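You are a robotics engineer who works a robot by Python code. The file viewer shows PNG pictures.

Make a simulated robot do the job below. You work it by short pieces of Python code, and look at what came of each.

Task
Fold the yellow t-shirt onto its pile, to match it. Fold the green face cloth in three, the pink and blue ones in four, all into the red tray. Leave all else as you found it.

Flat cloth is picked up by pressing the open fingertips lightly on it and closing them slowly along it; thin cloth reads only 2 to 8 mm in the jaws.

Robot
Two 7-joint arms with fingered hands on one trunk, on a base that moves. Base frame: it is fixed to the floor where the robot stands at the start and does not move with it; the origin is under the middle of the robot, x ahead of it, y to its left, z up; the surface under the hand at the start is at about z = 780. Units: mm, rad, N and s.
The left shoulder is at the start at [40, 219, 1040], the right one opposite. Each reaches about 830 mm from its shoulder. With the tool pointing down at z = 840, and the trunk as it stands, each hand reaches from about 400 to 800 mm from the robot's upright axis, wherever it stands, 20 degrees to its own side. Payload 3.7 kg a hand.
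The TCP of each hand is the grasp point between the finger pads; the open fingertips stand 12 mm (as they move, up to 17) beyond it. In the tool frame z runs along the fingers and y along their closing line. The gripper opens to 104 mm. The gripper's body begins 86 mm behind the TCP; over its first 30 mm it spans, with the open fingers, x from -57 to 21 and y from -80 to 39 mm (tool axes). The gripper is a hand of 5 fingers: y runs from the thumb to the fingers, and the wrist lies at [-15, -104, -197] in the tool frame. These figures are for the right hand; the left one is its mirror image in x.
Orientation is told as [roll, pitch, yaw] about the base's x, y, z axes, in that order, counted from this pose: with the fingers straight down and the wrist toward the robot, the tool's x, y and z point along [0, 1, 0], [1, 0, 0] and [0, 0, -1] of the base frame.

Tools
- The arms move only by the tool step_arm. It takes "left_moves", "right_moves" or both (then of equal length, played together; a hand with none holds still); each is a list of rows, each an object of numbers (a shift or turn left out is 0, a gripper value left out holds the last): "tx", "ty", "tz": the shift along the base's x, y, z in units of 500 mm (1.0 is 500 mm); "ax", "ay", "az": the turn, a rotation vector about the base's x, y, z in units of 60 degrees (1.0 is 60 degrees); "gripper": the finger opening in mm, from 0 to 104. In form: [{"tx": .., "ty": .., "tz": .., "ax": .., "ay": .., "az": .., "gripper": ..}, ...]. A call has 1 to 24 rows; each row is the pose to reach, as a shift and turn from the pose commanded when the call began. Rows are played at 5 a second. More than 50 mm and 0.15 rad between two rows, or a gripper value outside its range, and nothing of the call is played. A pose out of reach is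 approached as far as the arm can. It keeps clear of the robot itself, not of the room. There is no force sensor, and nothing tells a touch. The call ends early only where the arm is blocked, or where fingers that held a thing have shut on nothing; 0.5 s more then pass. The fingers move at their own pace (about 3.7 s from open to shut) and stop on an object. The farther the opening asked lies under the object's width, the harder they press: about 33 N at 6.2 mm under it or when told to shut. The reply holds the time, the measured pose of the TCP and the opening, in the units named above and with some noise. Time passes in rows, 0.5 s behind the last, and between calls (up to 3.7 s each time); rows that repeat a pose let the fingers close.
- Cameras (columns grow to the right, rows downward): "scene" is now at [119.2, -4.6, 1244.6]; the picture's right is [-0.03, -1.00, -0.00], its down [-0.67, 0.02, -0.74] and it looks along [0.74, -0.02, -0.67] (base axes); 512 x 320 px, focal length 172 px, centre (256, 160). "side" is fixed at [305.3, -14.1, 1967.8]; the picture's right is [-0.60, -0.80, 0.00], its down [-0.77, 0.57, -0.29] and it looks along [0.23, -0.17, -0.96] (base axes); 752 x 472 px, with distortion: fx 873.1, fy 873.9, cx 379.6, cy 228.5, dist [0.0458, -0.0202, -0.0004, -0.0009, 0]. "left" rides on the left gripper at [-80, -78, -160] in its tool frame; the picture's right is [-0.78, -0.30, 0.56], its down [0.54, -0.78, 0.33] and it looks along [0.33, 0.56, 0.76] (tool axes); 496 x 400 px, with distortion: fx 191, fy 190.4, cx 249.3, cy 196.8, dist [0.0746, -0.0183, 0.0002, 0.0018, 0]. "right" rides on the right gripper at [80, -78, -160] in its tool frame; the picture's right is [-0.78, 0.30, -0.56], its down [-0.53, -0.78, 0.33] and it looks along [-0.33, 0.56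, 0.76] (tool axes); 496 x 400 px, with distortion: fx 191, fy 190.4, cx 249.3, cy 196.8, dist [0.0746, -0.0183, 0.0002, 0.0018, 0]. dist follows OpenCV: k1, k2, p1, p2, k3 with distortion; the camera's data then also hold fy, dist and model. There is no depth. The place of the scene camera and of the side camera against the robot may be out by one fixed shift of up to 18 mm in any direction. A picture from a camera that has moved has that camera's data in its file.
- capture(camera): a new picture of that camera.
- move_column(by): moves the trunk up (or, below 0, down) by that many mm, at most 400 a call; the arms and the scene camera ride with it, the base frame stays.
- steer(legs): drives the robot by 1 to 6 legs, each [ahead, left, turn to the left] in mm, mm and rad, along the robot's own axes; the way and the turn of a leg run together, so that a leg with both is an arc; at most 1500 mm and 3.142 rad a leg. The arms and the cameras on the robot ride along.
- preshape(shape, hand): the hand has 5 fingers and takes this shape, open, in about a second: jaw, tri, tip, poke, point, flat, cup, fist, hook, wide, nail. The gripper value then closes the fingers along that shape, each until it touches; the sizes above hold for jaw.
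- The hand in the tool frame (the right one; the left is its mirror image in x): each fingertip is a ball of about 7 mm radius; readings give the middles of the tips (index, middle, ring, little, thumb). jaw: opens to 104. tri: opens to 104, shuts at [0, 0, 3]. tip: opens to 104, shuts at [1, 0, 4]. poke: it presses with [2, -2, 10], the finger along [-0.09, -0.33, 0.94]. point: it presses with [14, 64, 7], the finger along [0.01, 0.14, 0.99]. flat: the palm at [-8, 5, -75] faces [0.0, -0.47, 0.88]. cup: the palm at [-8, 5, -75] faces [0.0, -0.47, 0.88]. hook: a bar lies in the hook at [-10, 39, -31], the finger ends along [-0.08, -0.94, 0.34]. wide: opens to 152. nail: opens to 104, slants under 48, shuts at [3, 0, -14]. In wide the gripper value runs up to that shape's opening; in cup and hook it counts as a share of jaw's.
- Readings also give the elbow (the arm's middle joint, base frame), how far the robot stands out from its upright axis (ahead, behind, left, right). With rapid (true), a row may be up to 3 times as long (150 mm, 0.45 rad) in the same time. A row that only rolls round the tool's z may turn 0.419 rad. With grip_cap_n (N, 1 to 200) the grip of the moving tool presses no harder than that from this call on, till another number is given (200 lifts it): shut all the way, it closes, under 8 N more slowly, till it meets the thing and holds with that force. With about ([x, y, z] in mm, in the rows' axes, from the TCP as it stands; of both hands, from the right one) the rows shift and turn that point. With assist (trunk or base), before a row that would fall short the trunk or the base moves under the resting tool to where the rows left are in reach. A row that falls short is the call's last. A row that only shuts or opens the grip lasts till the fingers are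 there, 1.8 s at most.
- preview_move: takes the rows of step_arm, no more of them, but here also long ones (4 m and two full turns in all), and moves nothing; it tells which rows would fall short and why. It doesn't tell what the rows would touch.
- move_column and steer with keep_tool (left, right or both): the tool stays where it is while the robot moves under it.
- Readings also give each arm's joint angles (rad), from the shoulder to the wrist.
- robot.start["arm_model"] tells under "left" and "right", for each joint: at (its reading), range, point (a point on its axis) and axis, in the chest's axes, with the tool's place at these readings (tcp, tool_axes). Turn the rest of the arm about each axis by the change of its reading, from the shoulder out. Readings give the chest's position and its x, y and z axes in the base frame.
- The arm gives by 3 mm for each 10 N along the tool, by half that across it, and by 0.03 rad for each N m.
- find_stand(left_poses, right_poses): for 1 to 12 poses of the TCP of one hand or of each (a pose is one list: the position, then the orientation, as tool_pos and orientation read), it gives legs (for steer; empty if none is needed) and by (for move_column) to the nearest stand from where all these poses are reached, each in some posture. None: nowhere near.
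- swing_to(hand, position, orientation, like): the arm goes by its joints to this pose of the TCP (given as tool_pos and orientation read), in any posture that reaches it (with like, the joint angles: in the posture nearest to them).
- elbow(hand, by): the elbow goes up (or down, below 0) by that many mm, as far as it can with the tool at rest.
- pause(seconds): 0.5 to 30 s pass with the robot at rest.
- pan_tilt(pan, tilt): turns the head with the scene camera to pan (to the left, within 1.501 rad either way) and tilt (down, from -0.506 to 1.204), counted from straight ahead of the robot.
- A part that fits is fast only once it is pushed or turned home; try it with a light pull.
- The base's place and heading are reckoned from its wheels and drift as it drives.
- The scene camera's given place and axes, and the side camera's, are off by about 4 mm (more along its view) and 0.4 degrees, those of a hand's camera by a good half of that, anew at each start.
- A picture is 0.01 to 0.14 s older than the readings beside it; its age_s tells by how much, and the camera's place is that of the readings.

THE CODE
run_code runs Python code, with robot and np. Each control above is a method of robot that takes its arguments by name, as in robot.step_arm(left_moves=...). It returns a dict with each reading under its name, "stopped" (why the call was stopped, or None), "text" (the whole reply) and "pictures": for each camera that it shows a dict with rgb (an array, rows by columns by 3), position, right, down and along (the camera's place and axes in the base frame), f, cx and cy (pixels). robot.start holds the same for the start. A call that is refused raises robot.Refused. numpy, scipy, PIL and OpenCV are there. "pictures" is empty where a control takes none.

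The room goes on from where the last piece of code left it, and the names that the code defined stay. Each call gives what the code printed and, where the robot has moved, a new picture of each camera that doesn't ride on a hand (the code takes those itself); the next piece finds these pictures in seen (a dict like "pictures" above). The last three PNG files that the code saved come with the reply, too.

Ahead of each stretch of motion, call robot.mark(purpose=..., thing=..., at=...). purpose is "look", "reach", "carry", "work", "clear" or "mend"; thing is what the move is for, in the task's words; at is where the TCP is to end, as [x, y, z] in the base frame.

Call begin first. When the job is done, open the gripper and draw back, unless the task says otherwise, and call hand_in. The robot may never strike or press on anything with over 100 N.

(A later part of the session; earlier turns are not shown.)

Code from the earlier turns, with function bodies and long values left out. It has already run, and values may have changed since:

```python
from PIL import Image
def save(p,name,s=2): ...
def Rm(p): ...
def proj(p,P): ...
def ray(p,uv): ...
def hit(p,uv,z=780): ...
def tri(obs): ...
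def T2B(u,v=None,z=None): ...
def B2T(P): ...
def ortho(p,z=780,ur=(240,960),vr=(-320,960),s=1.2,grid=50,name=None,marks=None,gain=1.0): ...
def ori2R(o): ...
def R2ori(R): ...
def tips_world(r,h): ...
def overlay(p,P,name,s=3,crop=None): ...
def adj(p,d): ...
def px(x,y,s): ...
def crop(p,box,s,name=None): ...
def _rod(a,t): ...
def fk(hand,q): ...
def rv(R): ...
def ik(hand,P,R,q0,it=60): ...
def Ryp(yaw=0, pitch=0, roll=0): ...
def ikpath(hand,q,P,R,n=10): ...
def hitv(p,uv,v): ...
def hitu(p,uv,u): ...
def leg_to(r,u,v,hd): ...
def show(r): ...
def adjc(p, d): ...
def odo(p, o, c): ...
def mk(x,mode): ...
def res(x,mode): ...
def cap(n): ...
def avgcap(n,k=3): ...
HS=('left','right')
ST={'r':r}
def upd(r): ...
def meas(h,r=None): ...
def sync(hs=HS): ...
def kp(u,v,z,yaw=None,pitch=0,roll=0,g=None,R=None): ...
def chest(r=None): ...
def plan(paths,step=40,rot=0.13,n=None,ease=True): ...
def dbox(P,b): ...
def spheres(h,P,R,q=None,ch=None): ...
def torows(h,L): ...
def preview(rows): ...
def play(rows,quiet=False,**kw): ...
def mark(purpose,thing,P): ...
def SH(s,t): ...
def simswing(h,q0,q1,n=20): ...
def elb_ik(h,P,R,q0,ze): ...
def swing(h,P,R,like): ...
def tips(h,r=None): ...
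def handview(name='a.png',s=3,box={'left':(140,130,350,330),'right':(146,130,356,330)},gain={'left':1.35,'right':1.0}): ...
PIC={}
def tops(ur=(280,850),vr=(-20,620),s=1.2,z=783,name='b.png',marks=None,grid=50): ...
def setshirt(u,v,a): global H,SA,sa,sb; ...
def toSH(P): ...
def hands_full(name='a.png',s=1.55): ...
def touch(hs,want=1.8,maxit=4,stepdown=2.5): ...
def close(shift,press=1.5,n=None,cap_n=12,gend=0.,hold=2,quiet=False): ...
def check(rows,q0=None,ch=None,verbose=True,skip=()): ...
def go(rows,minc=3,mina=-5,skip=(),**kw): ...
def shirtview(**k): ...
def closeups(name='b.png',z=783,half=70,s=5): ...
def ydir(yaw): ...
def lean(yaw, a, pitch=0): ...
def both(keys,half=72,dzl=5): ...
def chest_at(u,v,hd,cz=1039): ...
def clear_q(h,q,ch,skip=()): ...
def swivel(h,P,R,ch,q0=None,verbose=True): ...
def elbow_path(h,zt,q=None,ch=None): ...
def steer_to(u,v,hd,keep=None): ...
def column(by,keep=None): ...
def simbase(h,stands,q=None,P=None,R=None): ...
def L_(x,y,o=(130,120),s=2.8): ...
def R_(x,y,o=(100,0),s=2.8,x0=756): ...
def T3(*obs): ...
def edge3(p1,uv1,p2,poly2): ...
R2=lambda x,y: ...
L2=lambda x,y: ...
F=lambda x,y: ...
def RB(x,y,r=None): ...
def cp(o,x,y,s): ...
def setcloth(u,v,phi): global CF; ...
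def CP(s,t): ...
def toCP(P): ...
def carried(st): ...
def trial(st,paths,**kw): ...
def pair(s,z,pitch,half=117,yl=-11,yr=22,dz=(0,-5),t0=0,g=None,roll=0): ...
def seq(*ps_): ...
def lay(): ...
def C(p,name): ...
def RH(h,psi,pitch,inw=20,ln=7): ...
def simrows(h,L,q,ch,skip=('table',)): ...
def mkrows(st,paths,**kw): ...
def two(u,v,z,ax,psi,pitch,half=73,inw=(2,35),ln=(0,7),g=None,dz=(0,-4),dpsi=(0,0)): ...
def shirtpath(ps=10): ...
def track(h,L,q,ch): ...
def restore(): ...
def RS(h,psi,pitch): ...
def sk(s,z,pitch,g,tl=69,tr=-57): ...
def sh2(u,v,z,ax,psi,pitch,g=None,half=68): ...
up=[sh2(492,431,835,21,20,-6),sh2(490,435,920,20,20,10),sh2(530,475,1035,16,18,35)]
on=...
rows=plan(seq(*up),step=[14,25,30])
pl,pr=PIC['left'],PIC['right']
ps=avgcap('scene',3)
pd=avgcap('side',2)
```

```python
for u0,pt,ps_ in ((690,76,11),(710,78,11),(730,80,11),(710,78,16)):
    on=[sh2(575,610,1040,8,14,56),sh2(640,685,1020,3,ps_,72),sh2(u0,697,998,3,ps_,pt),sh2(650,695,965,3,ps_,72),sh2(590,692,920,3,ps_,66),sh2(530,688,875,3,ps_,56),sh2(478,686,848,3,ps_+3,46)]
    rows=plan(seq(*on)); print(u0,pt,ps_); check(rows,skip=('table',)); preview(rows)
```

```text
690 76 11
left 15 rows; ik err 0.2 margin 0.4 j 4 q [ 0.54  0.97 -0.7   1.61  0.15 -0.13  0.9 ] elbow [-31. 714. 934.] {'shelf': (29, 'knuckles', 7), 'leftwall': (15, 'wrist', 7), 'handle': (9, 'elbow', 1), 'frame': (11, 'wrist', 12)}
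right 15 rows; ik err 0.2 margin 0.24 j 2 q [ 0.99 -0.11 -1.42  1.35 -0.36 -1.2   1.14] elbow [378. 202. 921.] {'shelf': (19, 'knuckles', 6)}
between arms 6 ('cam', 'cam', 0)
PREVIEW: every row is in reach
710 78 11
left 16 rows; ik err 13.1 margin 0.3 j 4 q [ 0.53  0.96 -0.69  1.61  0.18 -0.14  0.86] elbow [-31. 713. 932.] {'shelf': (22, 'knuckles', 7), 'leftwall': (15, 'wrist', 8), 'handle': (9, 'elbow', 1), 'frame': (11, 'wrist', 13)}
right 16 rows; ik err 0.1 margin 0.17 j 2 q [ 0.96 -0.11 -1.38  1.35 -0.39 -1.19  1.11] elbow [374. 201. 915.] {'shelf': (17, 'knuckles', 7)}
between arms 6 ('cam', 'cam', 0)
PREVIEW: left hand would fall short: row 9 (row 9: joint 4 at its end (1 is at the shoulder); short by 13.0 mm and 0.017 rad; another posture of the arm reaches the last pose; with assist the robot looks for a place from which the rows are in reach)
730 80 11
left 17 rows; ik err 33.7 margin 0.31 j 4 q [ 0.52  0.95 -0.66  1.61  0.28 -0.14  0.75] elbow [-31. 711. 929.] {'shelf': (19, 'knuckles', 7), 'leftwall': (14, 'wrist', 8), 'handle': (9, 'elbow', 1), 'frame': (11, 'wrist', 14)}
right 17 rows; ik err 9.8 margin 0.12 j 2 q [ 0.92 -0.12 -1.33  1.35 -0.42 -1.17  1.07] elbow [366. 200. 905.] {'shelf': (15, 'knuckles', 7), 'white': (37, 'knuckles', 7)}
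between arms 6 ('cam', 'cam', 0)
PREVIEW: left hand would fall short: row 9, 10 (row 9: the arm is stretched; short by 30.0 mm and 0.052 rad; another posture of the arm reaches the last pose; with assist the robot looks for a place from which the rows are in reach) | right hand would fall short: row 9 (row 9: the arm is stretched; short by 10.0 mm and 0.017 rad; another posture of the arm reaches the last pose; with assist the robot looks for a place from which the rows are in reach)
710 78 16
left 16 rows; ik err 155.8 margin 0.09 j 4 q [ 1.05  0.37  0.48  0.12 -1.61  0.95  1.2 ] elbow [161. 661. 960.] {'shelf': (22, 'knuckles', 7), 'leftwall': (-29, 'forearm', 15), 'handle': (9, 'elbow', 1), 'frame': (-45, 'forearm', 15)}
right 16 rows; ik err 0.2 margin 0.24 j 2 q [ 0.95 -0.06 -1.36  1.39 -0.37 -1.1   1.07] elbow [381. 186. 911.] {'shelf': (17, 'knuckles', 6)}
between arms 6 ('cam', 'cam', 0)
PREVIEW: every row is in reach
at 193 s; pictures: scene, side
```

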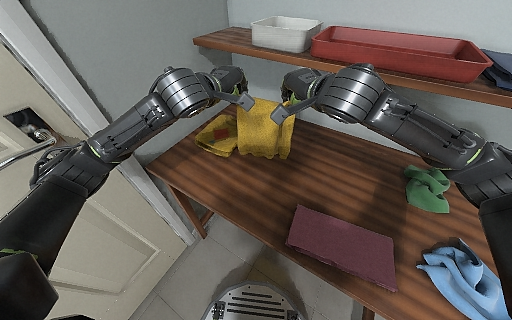

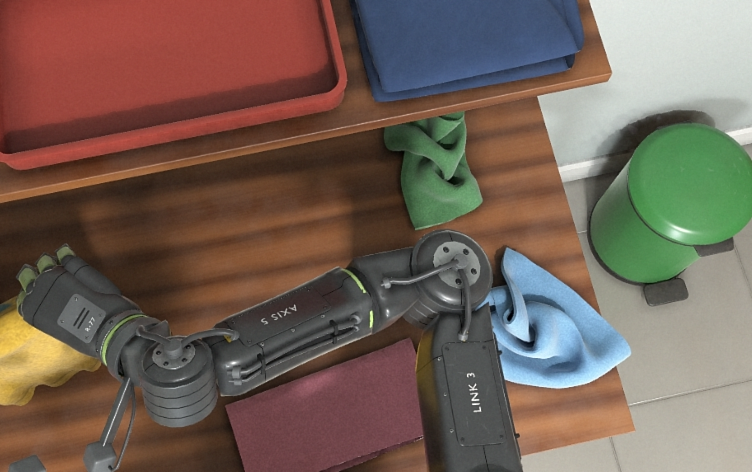

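```python
ims=[ortho(PIC[n],818,(430,730),(560,830),1.9,gain=g_) for n,g_ in (('left',1.3),('right',1.1))]+[ortho(ps,818,(430,730),(560,830),1.9,gain=1.3)]
Image.fromarray(np.hstack(ims)).save('b.png')
for w1,w2 in (((590,545,1030,10,16,55),(650,640,1015,4,13,72)),((600,530,1025,10,16,58),(665,630,1010,4,14,74))):
    rows=plan(seq(sh2(*w1),sh2(*w2),sh2(688,696,1003,3,13,76))); check(rows,skip=('table',))
```

```text
left 8 rows; ik err 0.1 margin 0.5 j 4 q [ 1.09  0.19 -0.23  0.53 -0.48  0.52  0.78] elbow [211. 609. 961.] {'shelf': (28, 'knuckles', 7), 'leftwall': (24, 'wrist', 7), 'handle': (26, 'elbow', 0)}
right 8 rows; ik err 0.1 margin 0.26 j 2 q [ 1.27 -0.14 -1.36  0.71 -0.89 -0.71  1.52] elbow [ 407.  225. 1003.] {'shelf': (17, 'knuckles', 6)}
between arms 6 ('cam', 'cam', 0)
left 8 rows; ik err 0.2 margin 0.5 j 4 q [ 1.08  0.15 -0.07  0.53 -0.7   0.54  0.85] elbow [216. 601. 959.] {'shelf': (28, 'knuckles', 7), 'leftwall': (24, 'wrist', 7), 'handle': (31, 'elbow', 0)}
right 8 rows; ik err 0.1 margin 0.26 j 2 q [ 1.25 -0.14 -1.31  0.71 -0.93 -0.69  1.5 ] elbow [405. 225. 998.] {'shelf': (16, 'knuckles', 4)}
between arms 6 ('cam', 'cam', 0)
at 193 s; pictures: b.png
```

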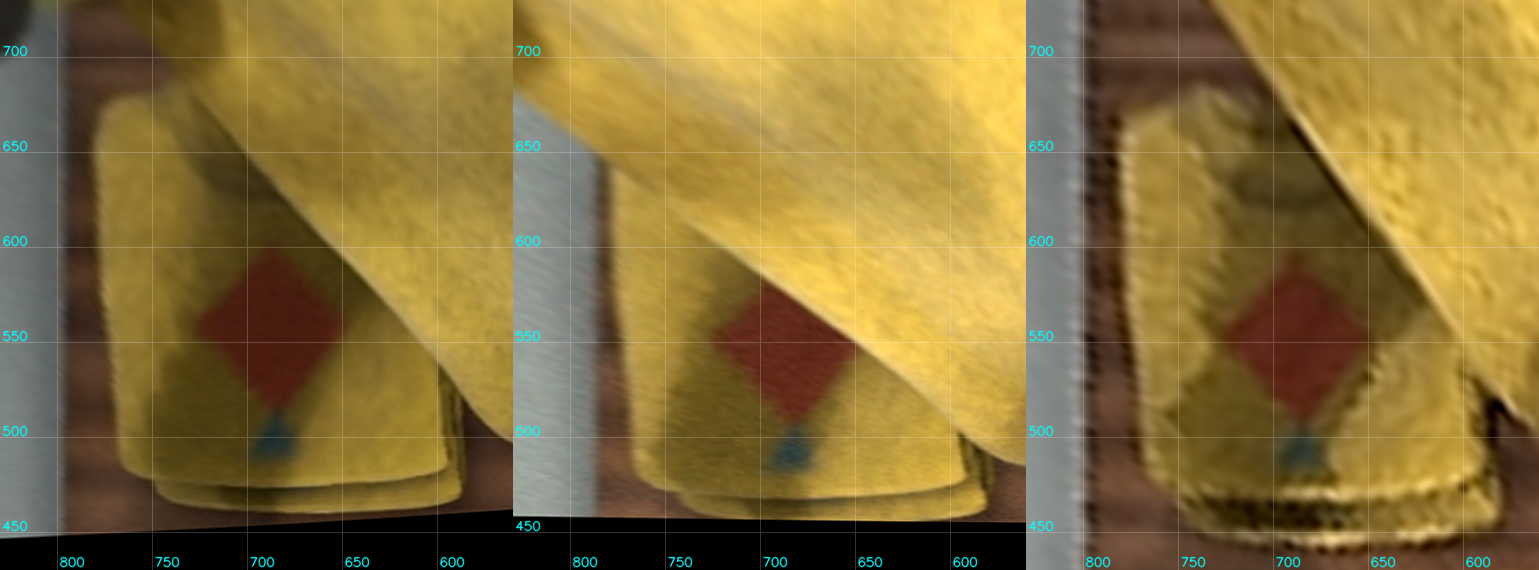

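```python
rows=plan(seq(sh2(592,545,1030,10,16,55),sh2(652,640,1016,4,13,72),sh2(688,694,1005,3,13,76)),step=[28,25,18])
mark('carry','yellow t-shirt',(688,694,1003))
r=go(rows,mina=-16)
ps=avgcap('scene',3); crop(ps,(150,60,300,175),8,'b.png')
hands_full()
```

```text
left 12 rows; ik err 0.1 margin 0.51 j 4 q [ 1.08  0.2  -0.27  0.56 -0.43  0.5   0.77] elbow [209. 611. 960.] {'shelf': (25, 'knuckles', 10), 'leftwall': (26, 'wrist', 11), 'handle': (26, 'elbow', 0)}
right 12 rows; ik err 0.1 margin 0.27 j 2 q [ 1.27 -0.13 -1.36  0.73 -0.88 -0.71  1.51] elbow [ 409.  222. 1003.] {'shelf': (15, 'knuckles', 9)}
between arms 6 ('cam', 'cam', 0)
t 196.9 stopped None base [ 30.9 220. ] 25.34 chest z 1090.8
  left [ 683.5  761.7 1005.5] ypr [-7.7 75.2 16. ] open 7.2 elbow [203. 612. 958.] q [ 1.07  0.22 -0.31  0.6  -0.38  0.48  0.76]
  right [691.7 626.9 999.9] ypr [ 80.2  57.  -56.7] open 12.2 elbow [ 412.  220. 1013.] q [ 1.31 -0.12 -1.45  0.74 -0.8  -0.75  1.53]
  dev {'left': ([-0.9, -0.2, 0.5], [0.2, -0.0, -0.1]), 'right': ([0.1, 0.8, -0.1], [-0.2, -0.1, -0.3])}
at 197 s; pictures: scene, side, b.png, a.png
```

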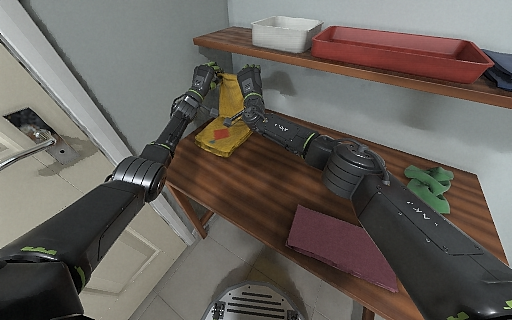

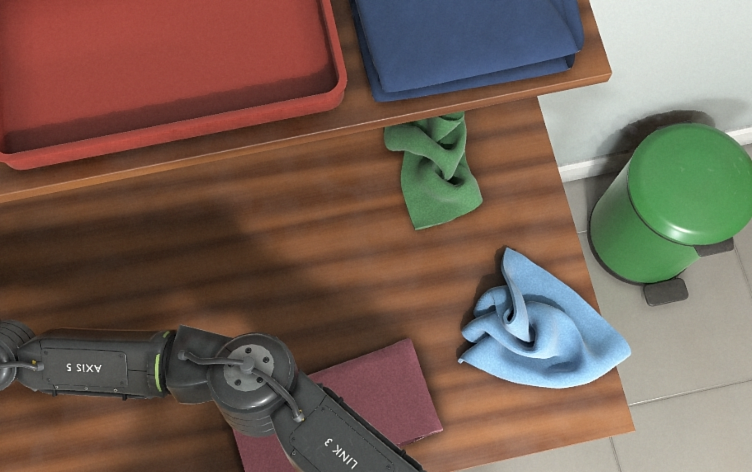

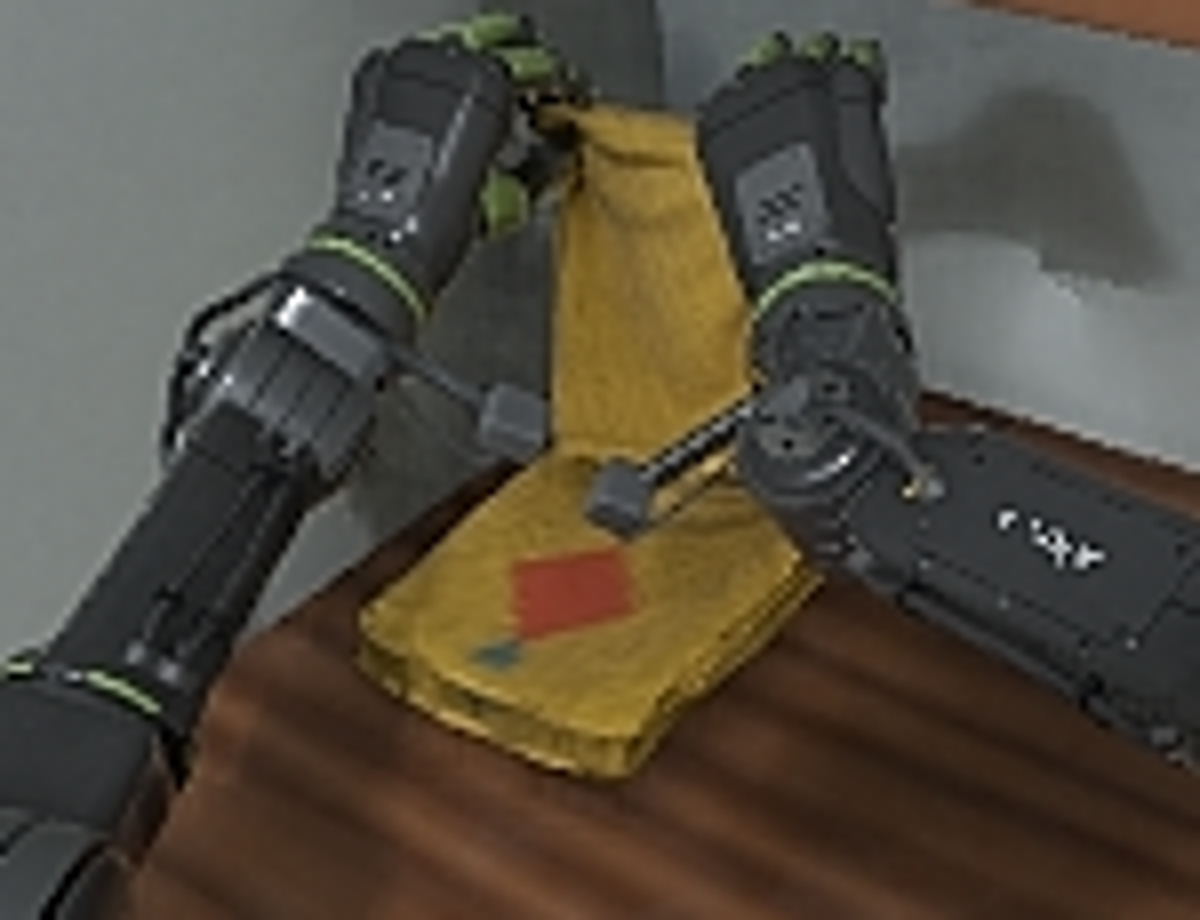

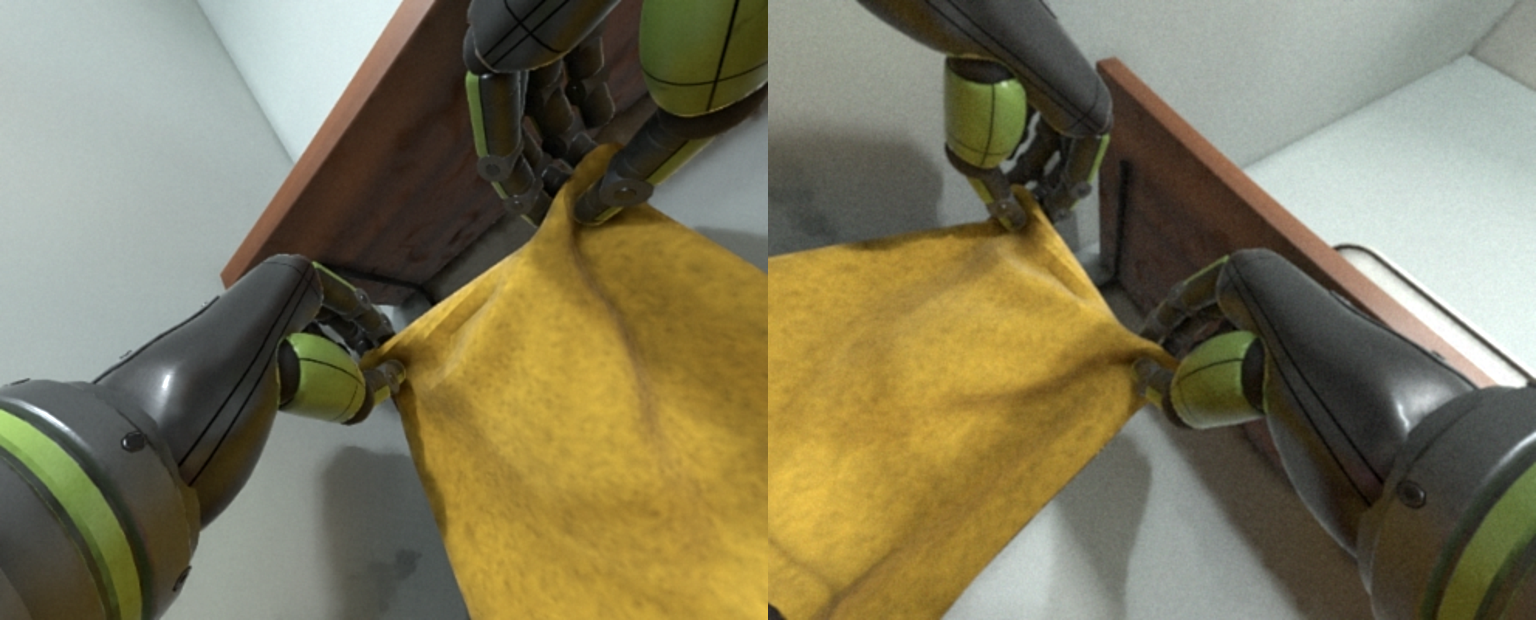

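```python
for z in (810,820,830,840):
    print(z,[B2T(hit(ps,cp((150,60),x,y,8),z)).round().tolist() for x,y in ((555,450),(640,462),(720,470))])
on=[sh2(672,693,990,3,13,74),sh2(630,691,975,3,13,72),sh2(585,689,935,3,13,66),sh2(535,686,888,3,14,58),sh2(497,684,862,3,15,50)]
rows=plan(seq(*on),step=[14,18,22,22,18]); check(rows); preview(rows)
print(track('left',rows['left'],np.array(ST['r']['left_joint angles']),chest())[::3])
```

```text
810 [[659.0, 786.0, 810.0], [675.0, 735.0, 810.0], [693.0, 690.0, 810.0]]
820 [[647.0, 775.0, 820.0], [663.0, 725.0, 820.0], [681.0, 681.0, 820.0]]
830 [[636.0, 764.0, 830.0], [651.0, 715.0, 830.0], [668.0, 672.0, 830.0]]
840 [[625.0, 752.0, 840.0], [640.0, 705.0, 840.0], [656.0, 663.0, 840.0]]
left 13 rows; ik err 0.0 margin 0.64 j 4 q [ 0.55  0.91 -0.68  1.59 -0.19 -0.14  1.19] elbow [-16. 709. 923.] {'shelf': (37, 'knuckles', 0), 'leftwall': (26, 'wrist', 0), 'frame': (24, 'wrist', 9)}
right 13 rows; ik err 0.0 margin 0.3 j 2 q [ 1.02 -0.07 -1.43  1.36 -0.4  -1.16  1.16] elbow [390. 194. 928.] {'shelf': (28, 'knuckles', 0)}
between arms 9 ('cam', 'cam', 0)
PREVIEW: every row is in reach
[[194, 619, 944], [138, 641, 905], [79, 664, 890], [26, 682, 892], [-16, 709, 923]]
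at 197 s; pictures: scene, side
```

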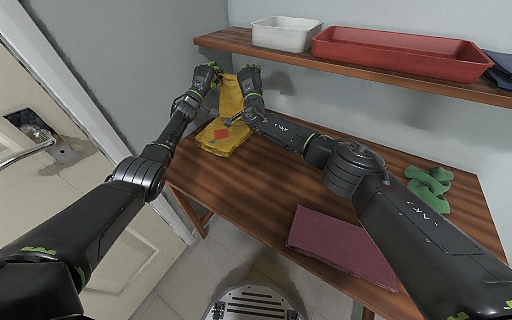

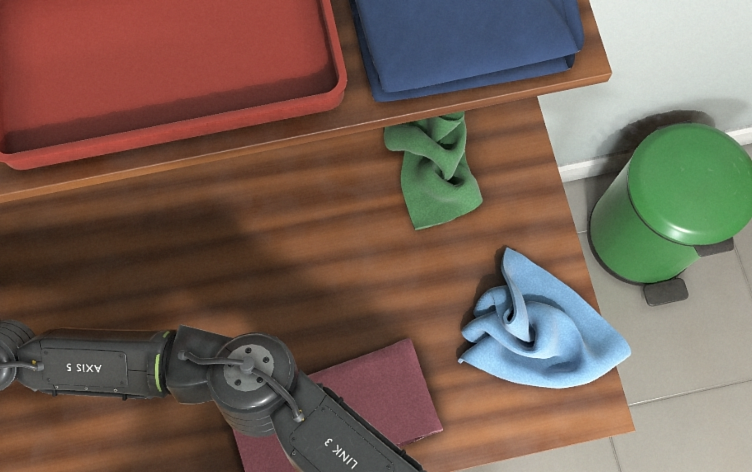

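```python
on=[sh2(660,693,999,3,13,75),sh2(620,691,983,3,13,72),sh2(580,689,948,3,13,66),sh2(535,686,900,3,14,58),sh2(497,684,866,3,15,50)]
rows=plan(seq(*on),step=[16,18,20,22,18])
mark('carry','yellow t-shirt',(497,684,864))
r=go(rows,mina=-16)
ps=avgcap('scene',3); crop(ps,(150,80,280,180),9,'b.png')
hands_full()
```

```text
left 13 rows; ik err 0.0 margin 0.67 j 2 q [ 0.56  0.92 -0.69  1.6  -0.18 -0.15  1.19] elbow [-17. 711. 926.] {'shelf': (34, 'knuckles', 0), 'leftwall': (26, 'wrist', 0), 'frame': (24, 'wrist', 9)}
right 13 rows; ik err 0.0 margin 0.31 j 2 q [ 1.02 -0.07 -1.43  1.36 -0.39 -1.17  1.15] elbow [391. 195. 930.] {'shelf': (24, 'knuckles', 0)}
between arms 9 ('cam', 'cam', 0)
t 201.1 stopped None base [ 30.9 220. ] 25.34 chest z 1090.3
  left [492.8 751.8 866.4] ypr [ 7.3 50.   1.9] open 6.1 elbow [-18. 706. 925.] q [ 0.55  0.91 -0.68  1.6  -0.16 -0.14  1.16]
  right [500.  615.9 860.9] ypr [ 56.8  41.7 -23.7] open 11.8 elbow [396. 194. 942.] q [ 1.07 -0.07 -1.49  1.36 -0.35 -1.19  1.2 ]
  dev {'left': ([-0.6, -0.1, 0.4], [0.0, -0.3, 0.1]), 'right': ([-0.6, -0.2, -0.1], [0.2, -0.0, -0.1])}
at 201 s; pictures: scene, side, b.png, a.png
```

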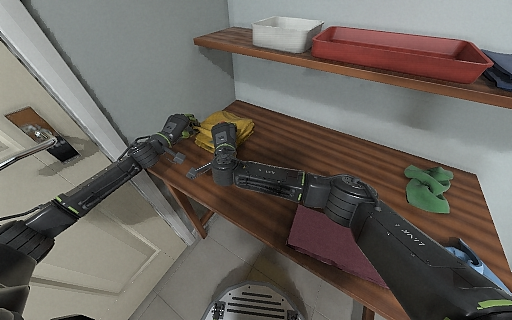

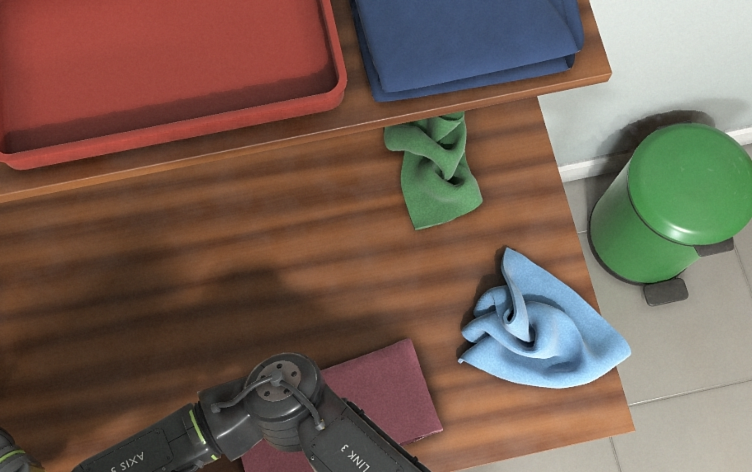

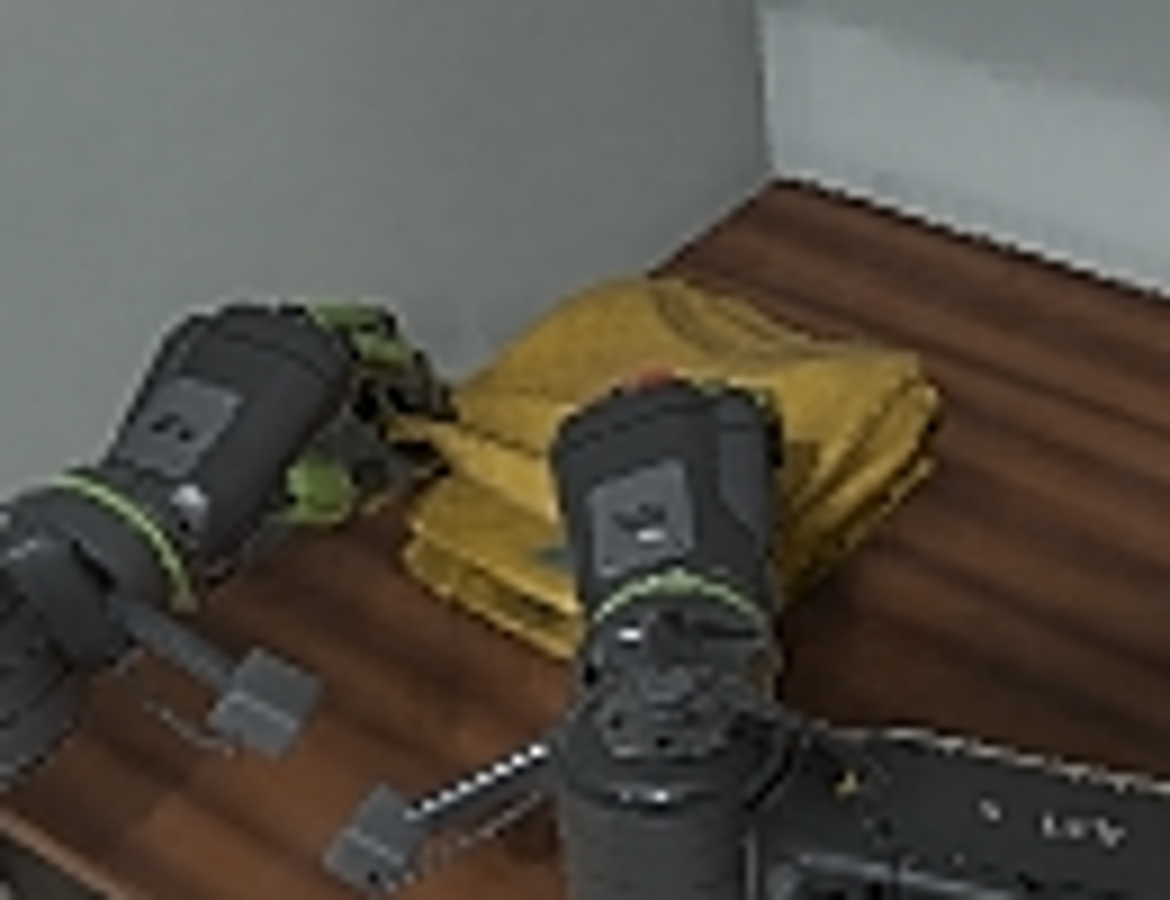

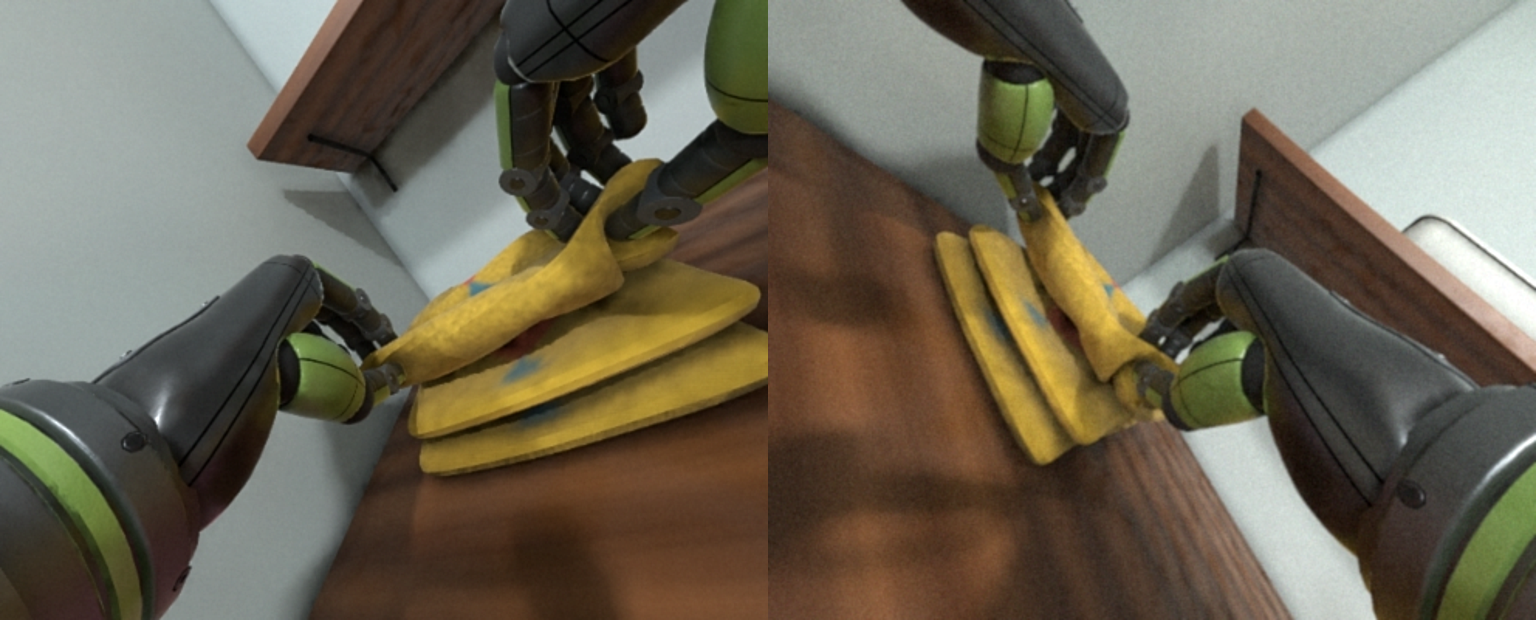

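```python
pl,pr=PIC['left'],PIC['right']
print('pile NL',T3((pl,px(411,428,1.55)),(pr,px(974-768.8,231,1.55))))
print('pile NR',T3((pl,px(758,292,1.55)),(pr,px(1084-768.8,443,1.55))))
print('pile tail',T3((pl,px(519,372,1.55)),(pr,px(1034-768.8,314,1.55))))
print('my tail',T3((pl,px(478,289,1.55)),(pr,px(1110-768.8,291,1.55))))
print('right fold corner',T3((pl,px(655,163,1.55)),(pr,px(1175-768.8,368,1.55))))
a=ortho(ps,828,(430,760),(540,840),2.6,gain=1.3); b=ortho(ps,812,(430,760),(540,840),2.6,gain=1.3)
Image.fromarray(np.hstack([a,b])).save('b.png')
```

```text
pile NL (array([485.8, 768.2, 813.8]), [8.3, 8.3])
pile NR (array([488.2, 597.8, 814. ]), [8.0, 8.0])
pile tail (array([497.2, 690.6, 816.7]), [6.5, 6.5])
my tail (array([528.3, 687.7, 864.6]), [4.8, 4.8])
right fold corner (array([484.2, 602.7, 879.3]), [5.4, 5.4])
at 201 s; pictures: b.png
```

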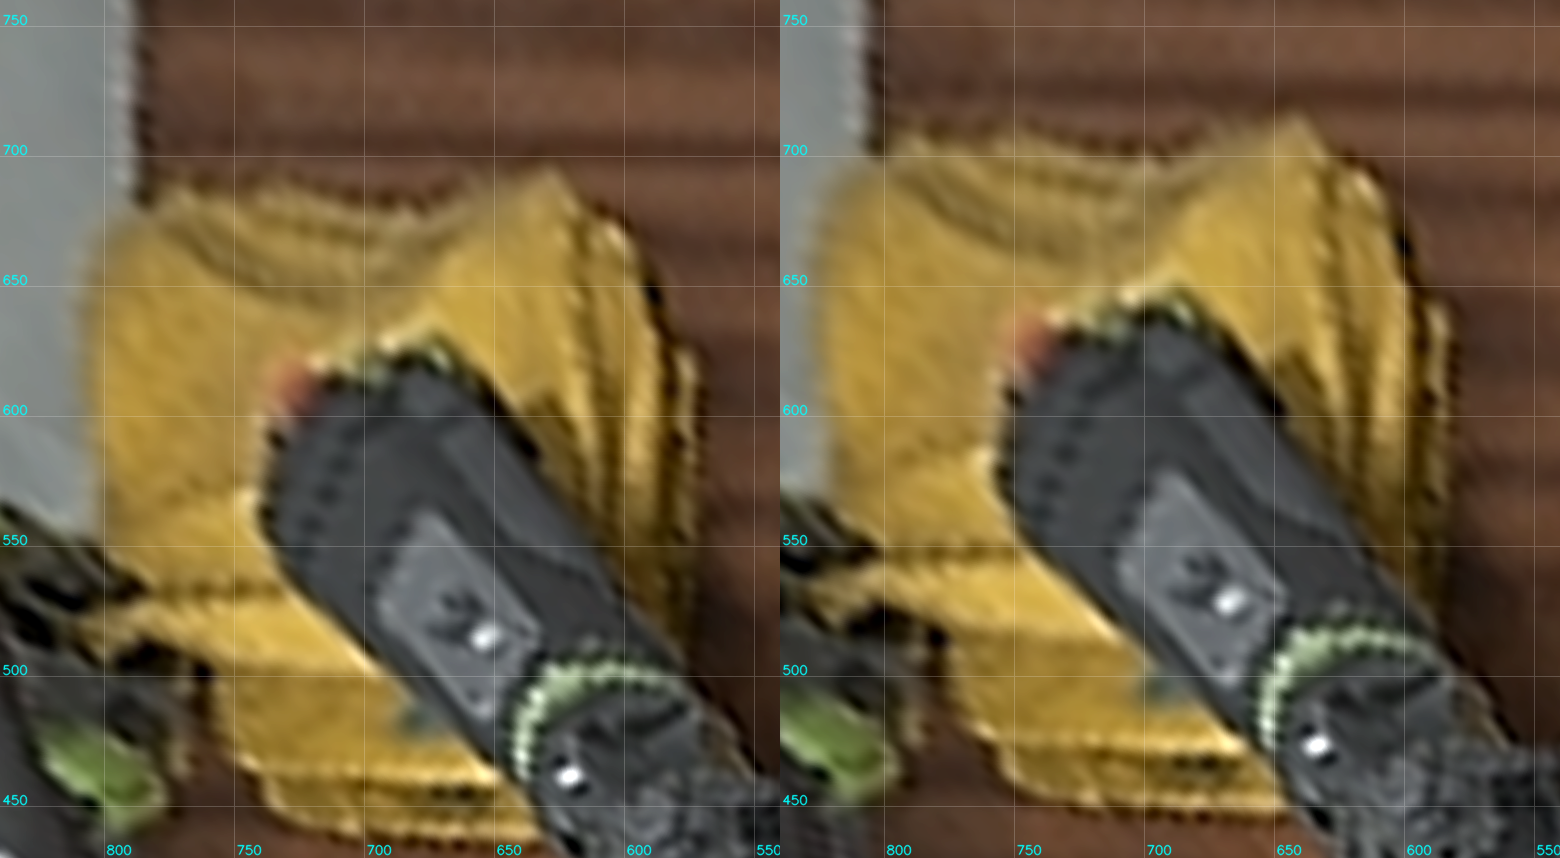

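```python
rows=plan(seq(sh2(486,683,848,3,15,54,g=0)),step=10)
rel=[sh2(485,683,849,3,15,55,g=18),sh2(482,683,851,3,15,56,g=24),sh2(476,683,853,3,15,57,g=29),sh2(466,682,855,3,15,57,g=33),sh2(452,681,858,3,15,56,g=36),sh2(438,678,866,3,16,52,g=38)]
for h in HS: rows[h]+=[p[h] for p in rel]
check(rows)
play({h:rows[h][:2] for h in HS},quiet=True)
mark('clear','yellow t-shirt',(438,678,864))
r=go({h:rows[h][2:] for h in HS},mina=-16)
ps=avgcap('scene',3); crop(ps,(150,80,280,180),9,'b.png')
hands_full()
```

```text
left 9 rows; ik err 0.0 margin 0.73 j 4 q [ 0.24  0.95 -0.4   1.78 -0.23 -0.14  1.17] elbow [-77. 695. 909.] {'table': (29, 'wrist', 4), 'frame': (28, 'wrist', 0)}
right 9 rows; ik err 0.2 margin 0.3 j 2 q [ 1.01 -0.09 -1.54  1.49 -0.43 -1.33  1.19] elbow [383. 200. 926.] {}
between arms 12 ('cam', 'cam', 5)
left 7 rows; ik err 0.0 margin 0.73 j 4 q [ 0.23  0.95 -0.39  1.78 -0.23 -0.14  1.16] elbow [-76. 695. 909.] {'table': (29, 'wrist', 2), 'frame': (29, 'wrist', 0)}
right 7 rows; ik err 0.2 margin 0.3 j 2 q [ 1.01 -0.09 -1.53  1.49 -0.44 -1.33  1.18] elbow [383. 200. 925.] {}
between arms 12 ('cam', 'cam', 3)
t 204.3 stopped None base [ 30.9 220. ] 25.34 chest z 1091.6
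  left [434.1 746.  866.2] ypr [ 8.4 51.7  2.1] open 36.1 elbow [-77. 690. 910.] q [ 0.22  0.95 -0.38  1.79 -0.21 -0.14  1.14]
  right [441.5 609.5 861. ] ypr [ 59.2  43.2 -25.9] open 38.4 elbow [382. 197. 926.] q [ 1.01 -0.1  -1.54  1.48 -0.44 -1.33  1.18]
  dev {'left': ([-0.3, 0.0, 0.2], [-0.2, 0.0, 0.3]), 'right': ([-0.1, -0.6, 0.0], [0.0, -0.3, -0.1])}
at 204 s; pictures: scene, side, b.png, a.png
```

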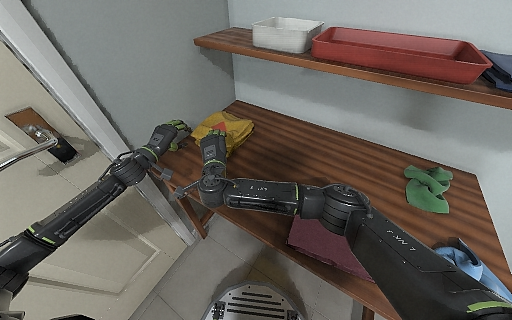

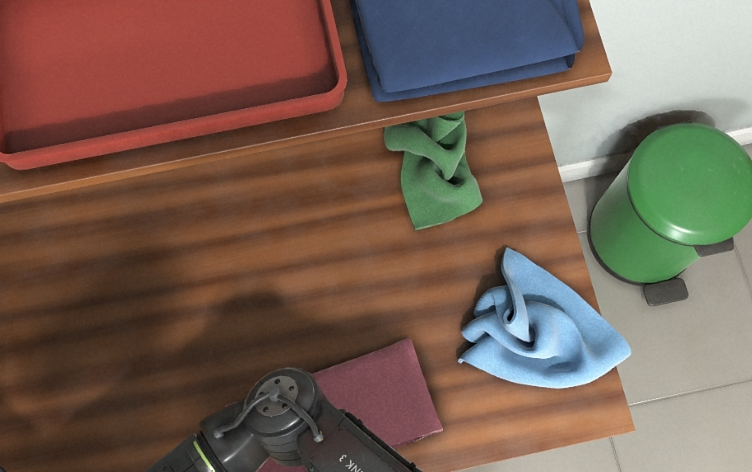

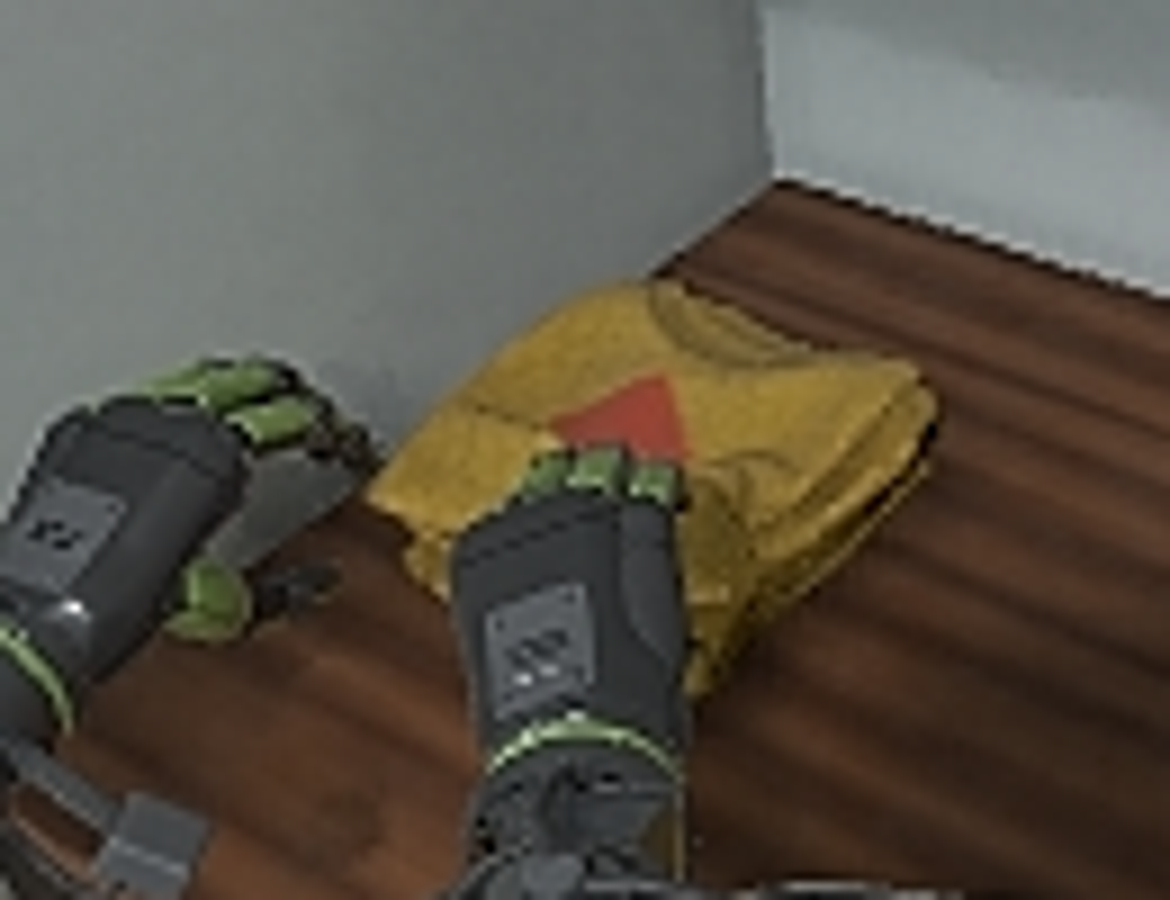

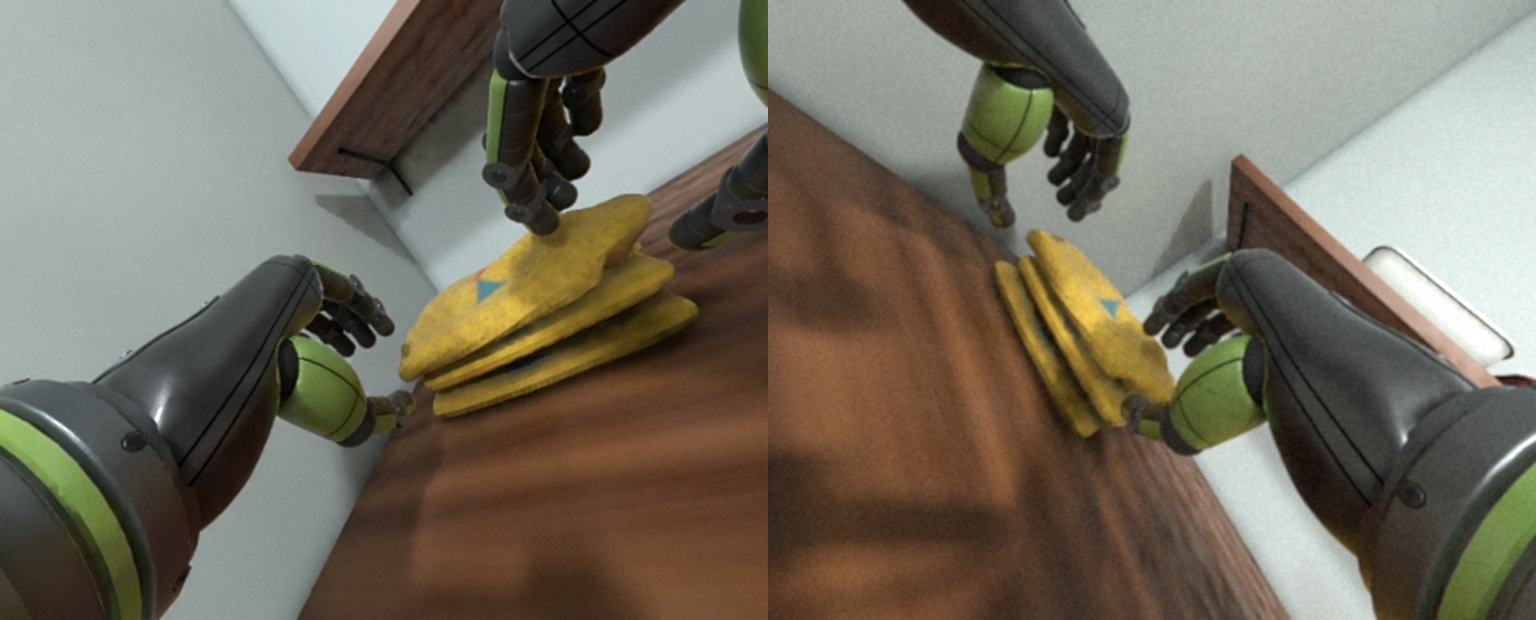

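```python
pd=avgcap('side',4); ps=avgcap('scene',4)
crop(pd,(370,100,500,240),8,'a.png'); crop(ps,(395,155,465,222),16,'b.png'); crop(pd,(445,235,645,400),6,'c.png')
```

```text
at 204 s; pictures: a.png, b.png, c.png
```

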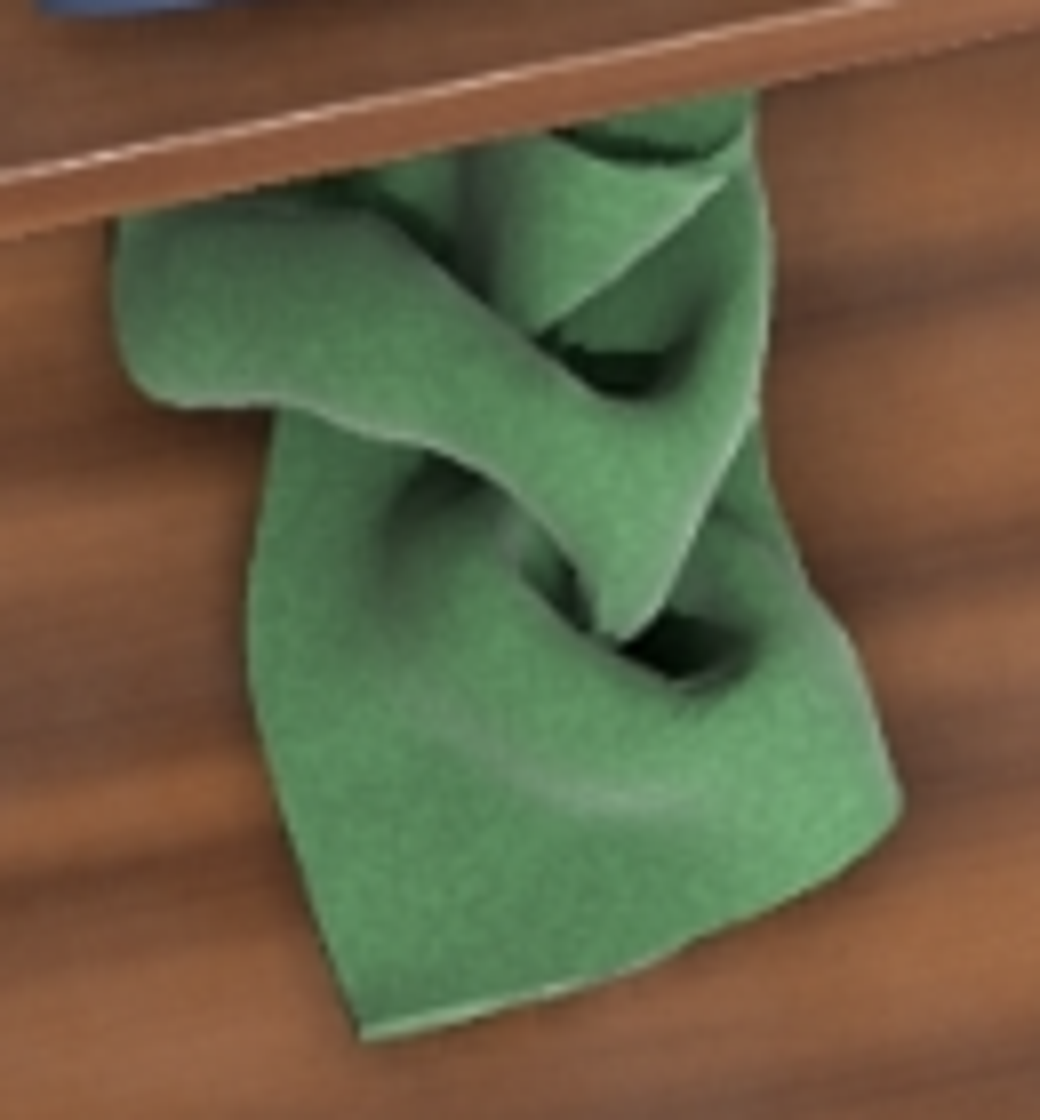

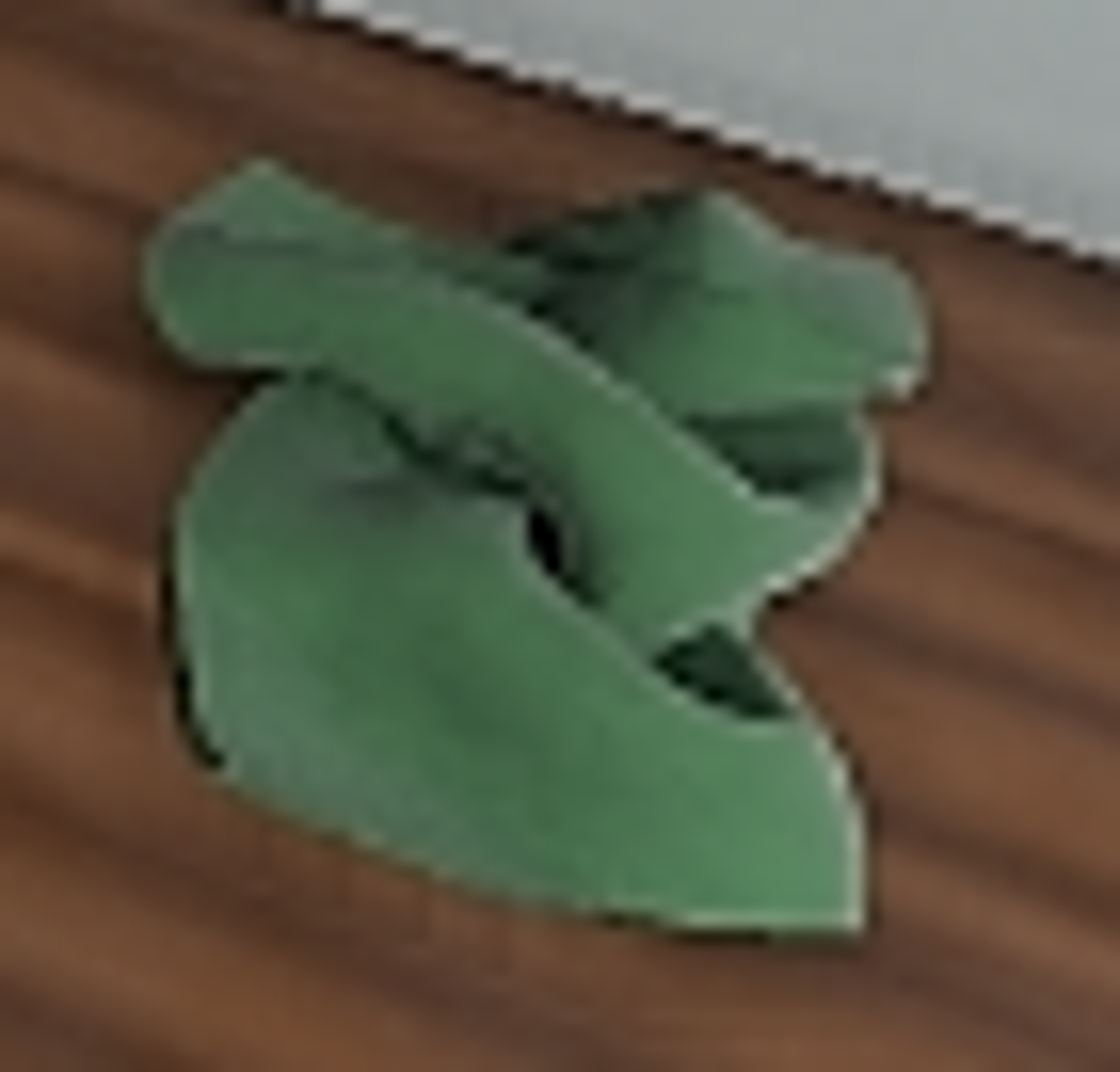

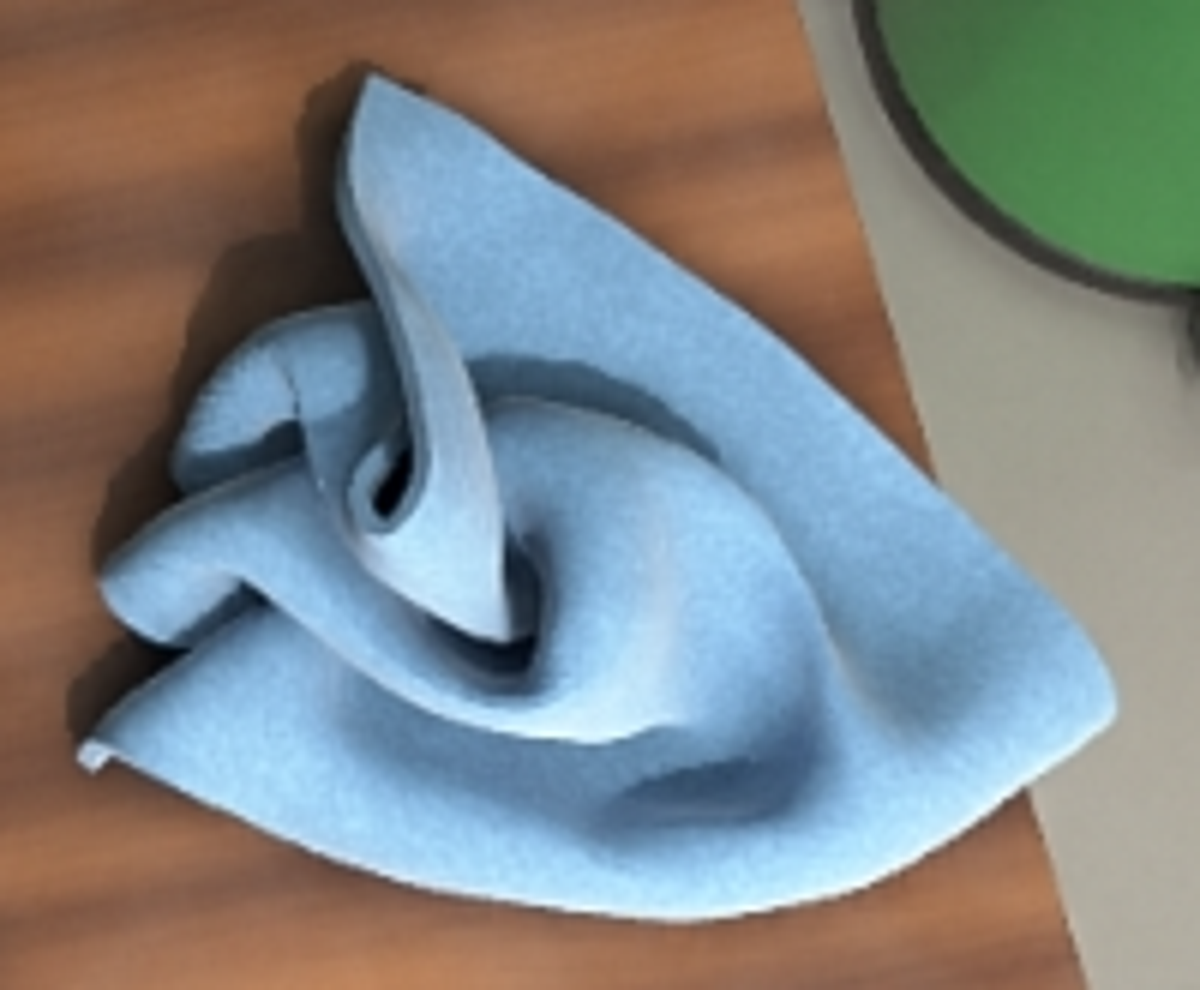

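```python
Kk={'left':[kp(440,730,905,8,38,g=38),kp(470,640,985,-2,10,g=36)],'right':[kp(445,590,902,54,32,-12,g=38),kp(490,460,985,42,8,0,g=36)]}
rows=plan(Kk,step=40)
mark('clear','yellow t-shirt',(480,550,985))
r=go(rows,mina=-16)
ps=avgcap('scene',3); crop(ps,(150,80,280,180),9,'b.png')
hands_full()
```

```text
left 7 rows; ik err 0.2 margin 0.63 j 4 q [ 1.6   0.92 -1.39  1.73  1.33 -1.    0.39] elbow [  59.  745. 1101.] {'leftwall': (24, 'elbow', 4), 'handle': (-14, 'forearm', 2), 'frame': (38, 'wrist', 0)}
right 7 rows; ik err 0.0 margin 0.26 j 6 q [ 1.22  0.2  -0.9   1.82  0.62 -1.75  0.83] elbow [452. 127. 996.] {}
between arms 18 ('cam', 'cam', 0)
Traceback (most recent call last):
  File "code116", line 4, in <module>
    r=go(rows,mina=-16)
  File "code40", line 26, in go
    if c['clear']<minc or c['arms']<mina: raise RuntimeError('clearance too small, nothing moved')
                                          ^^^^^^^^^^^^^^^^^^^^^^^^^^^^^^^^^^^^^^^^^^^^^^^^^^^^^^^^
RuntimeError: clearance too small, nothing moved
at 204 s; pictures: none, as the robot has not moved
```

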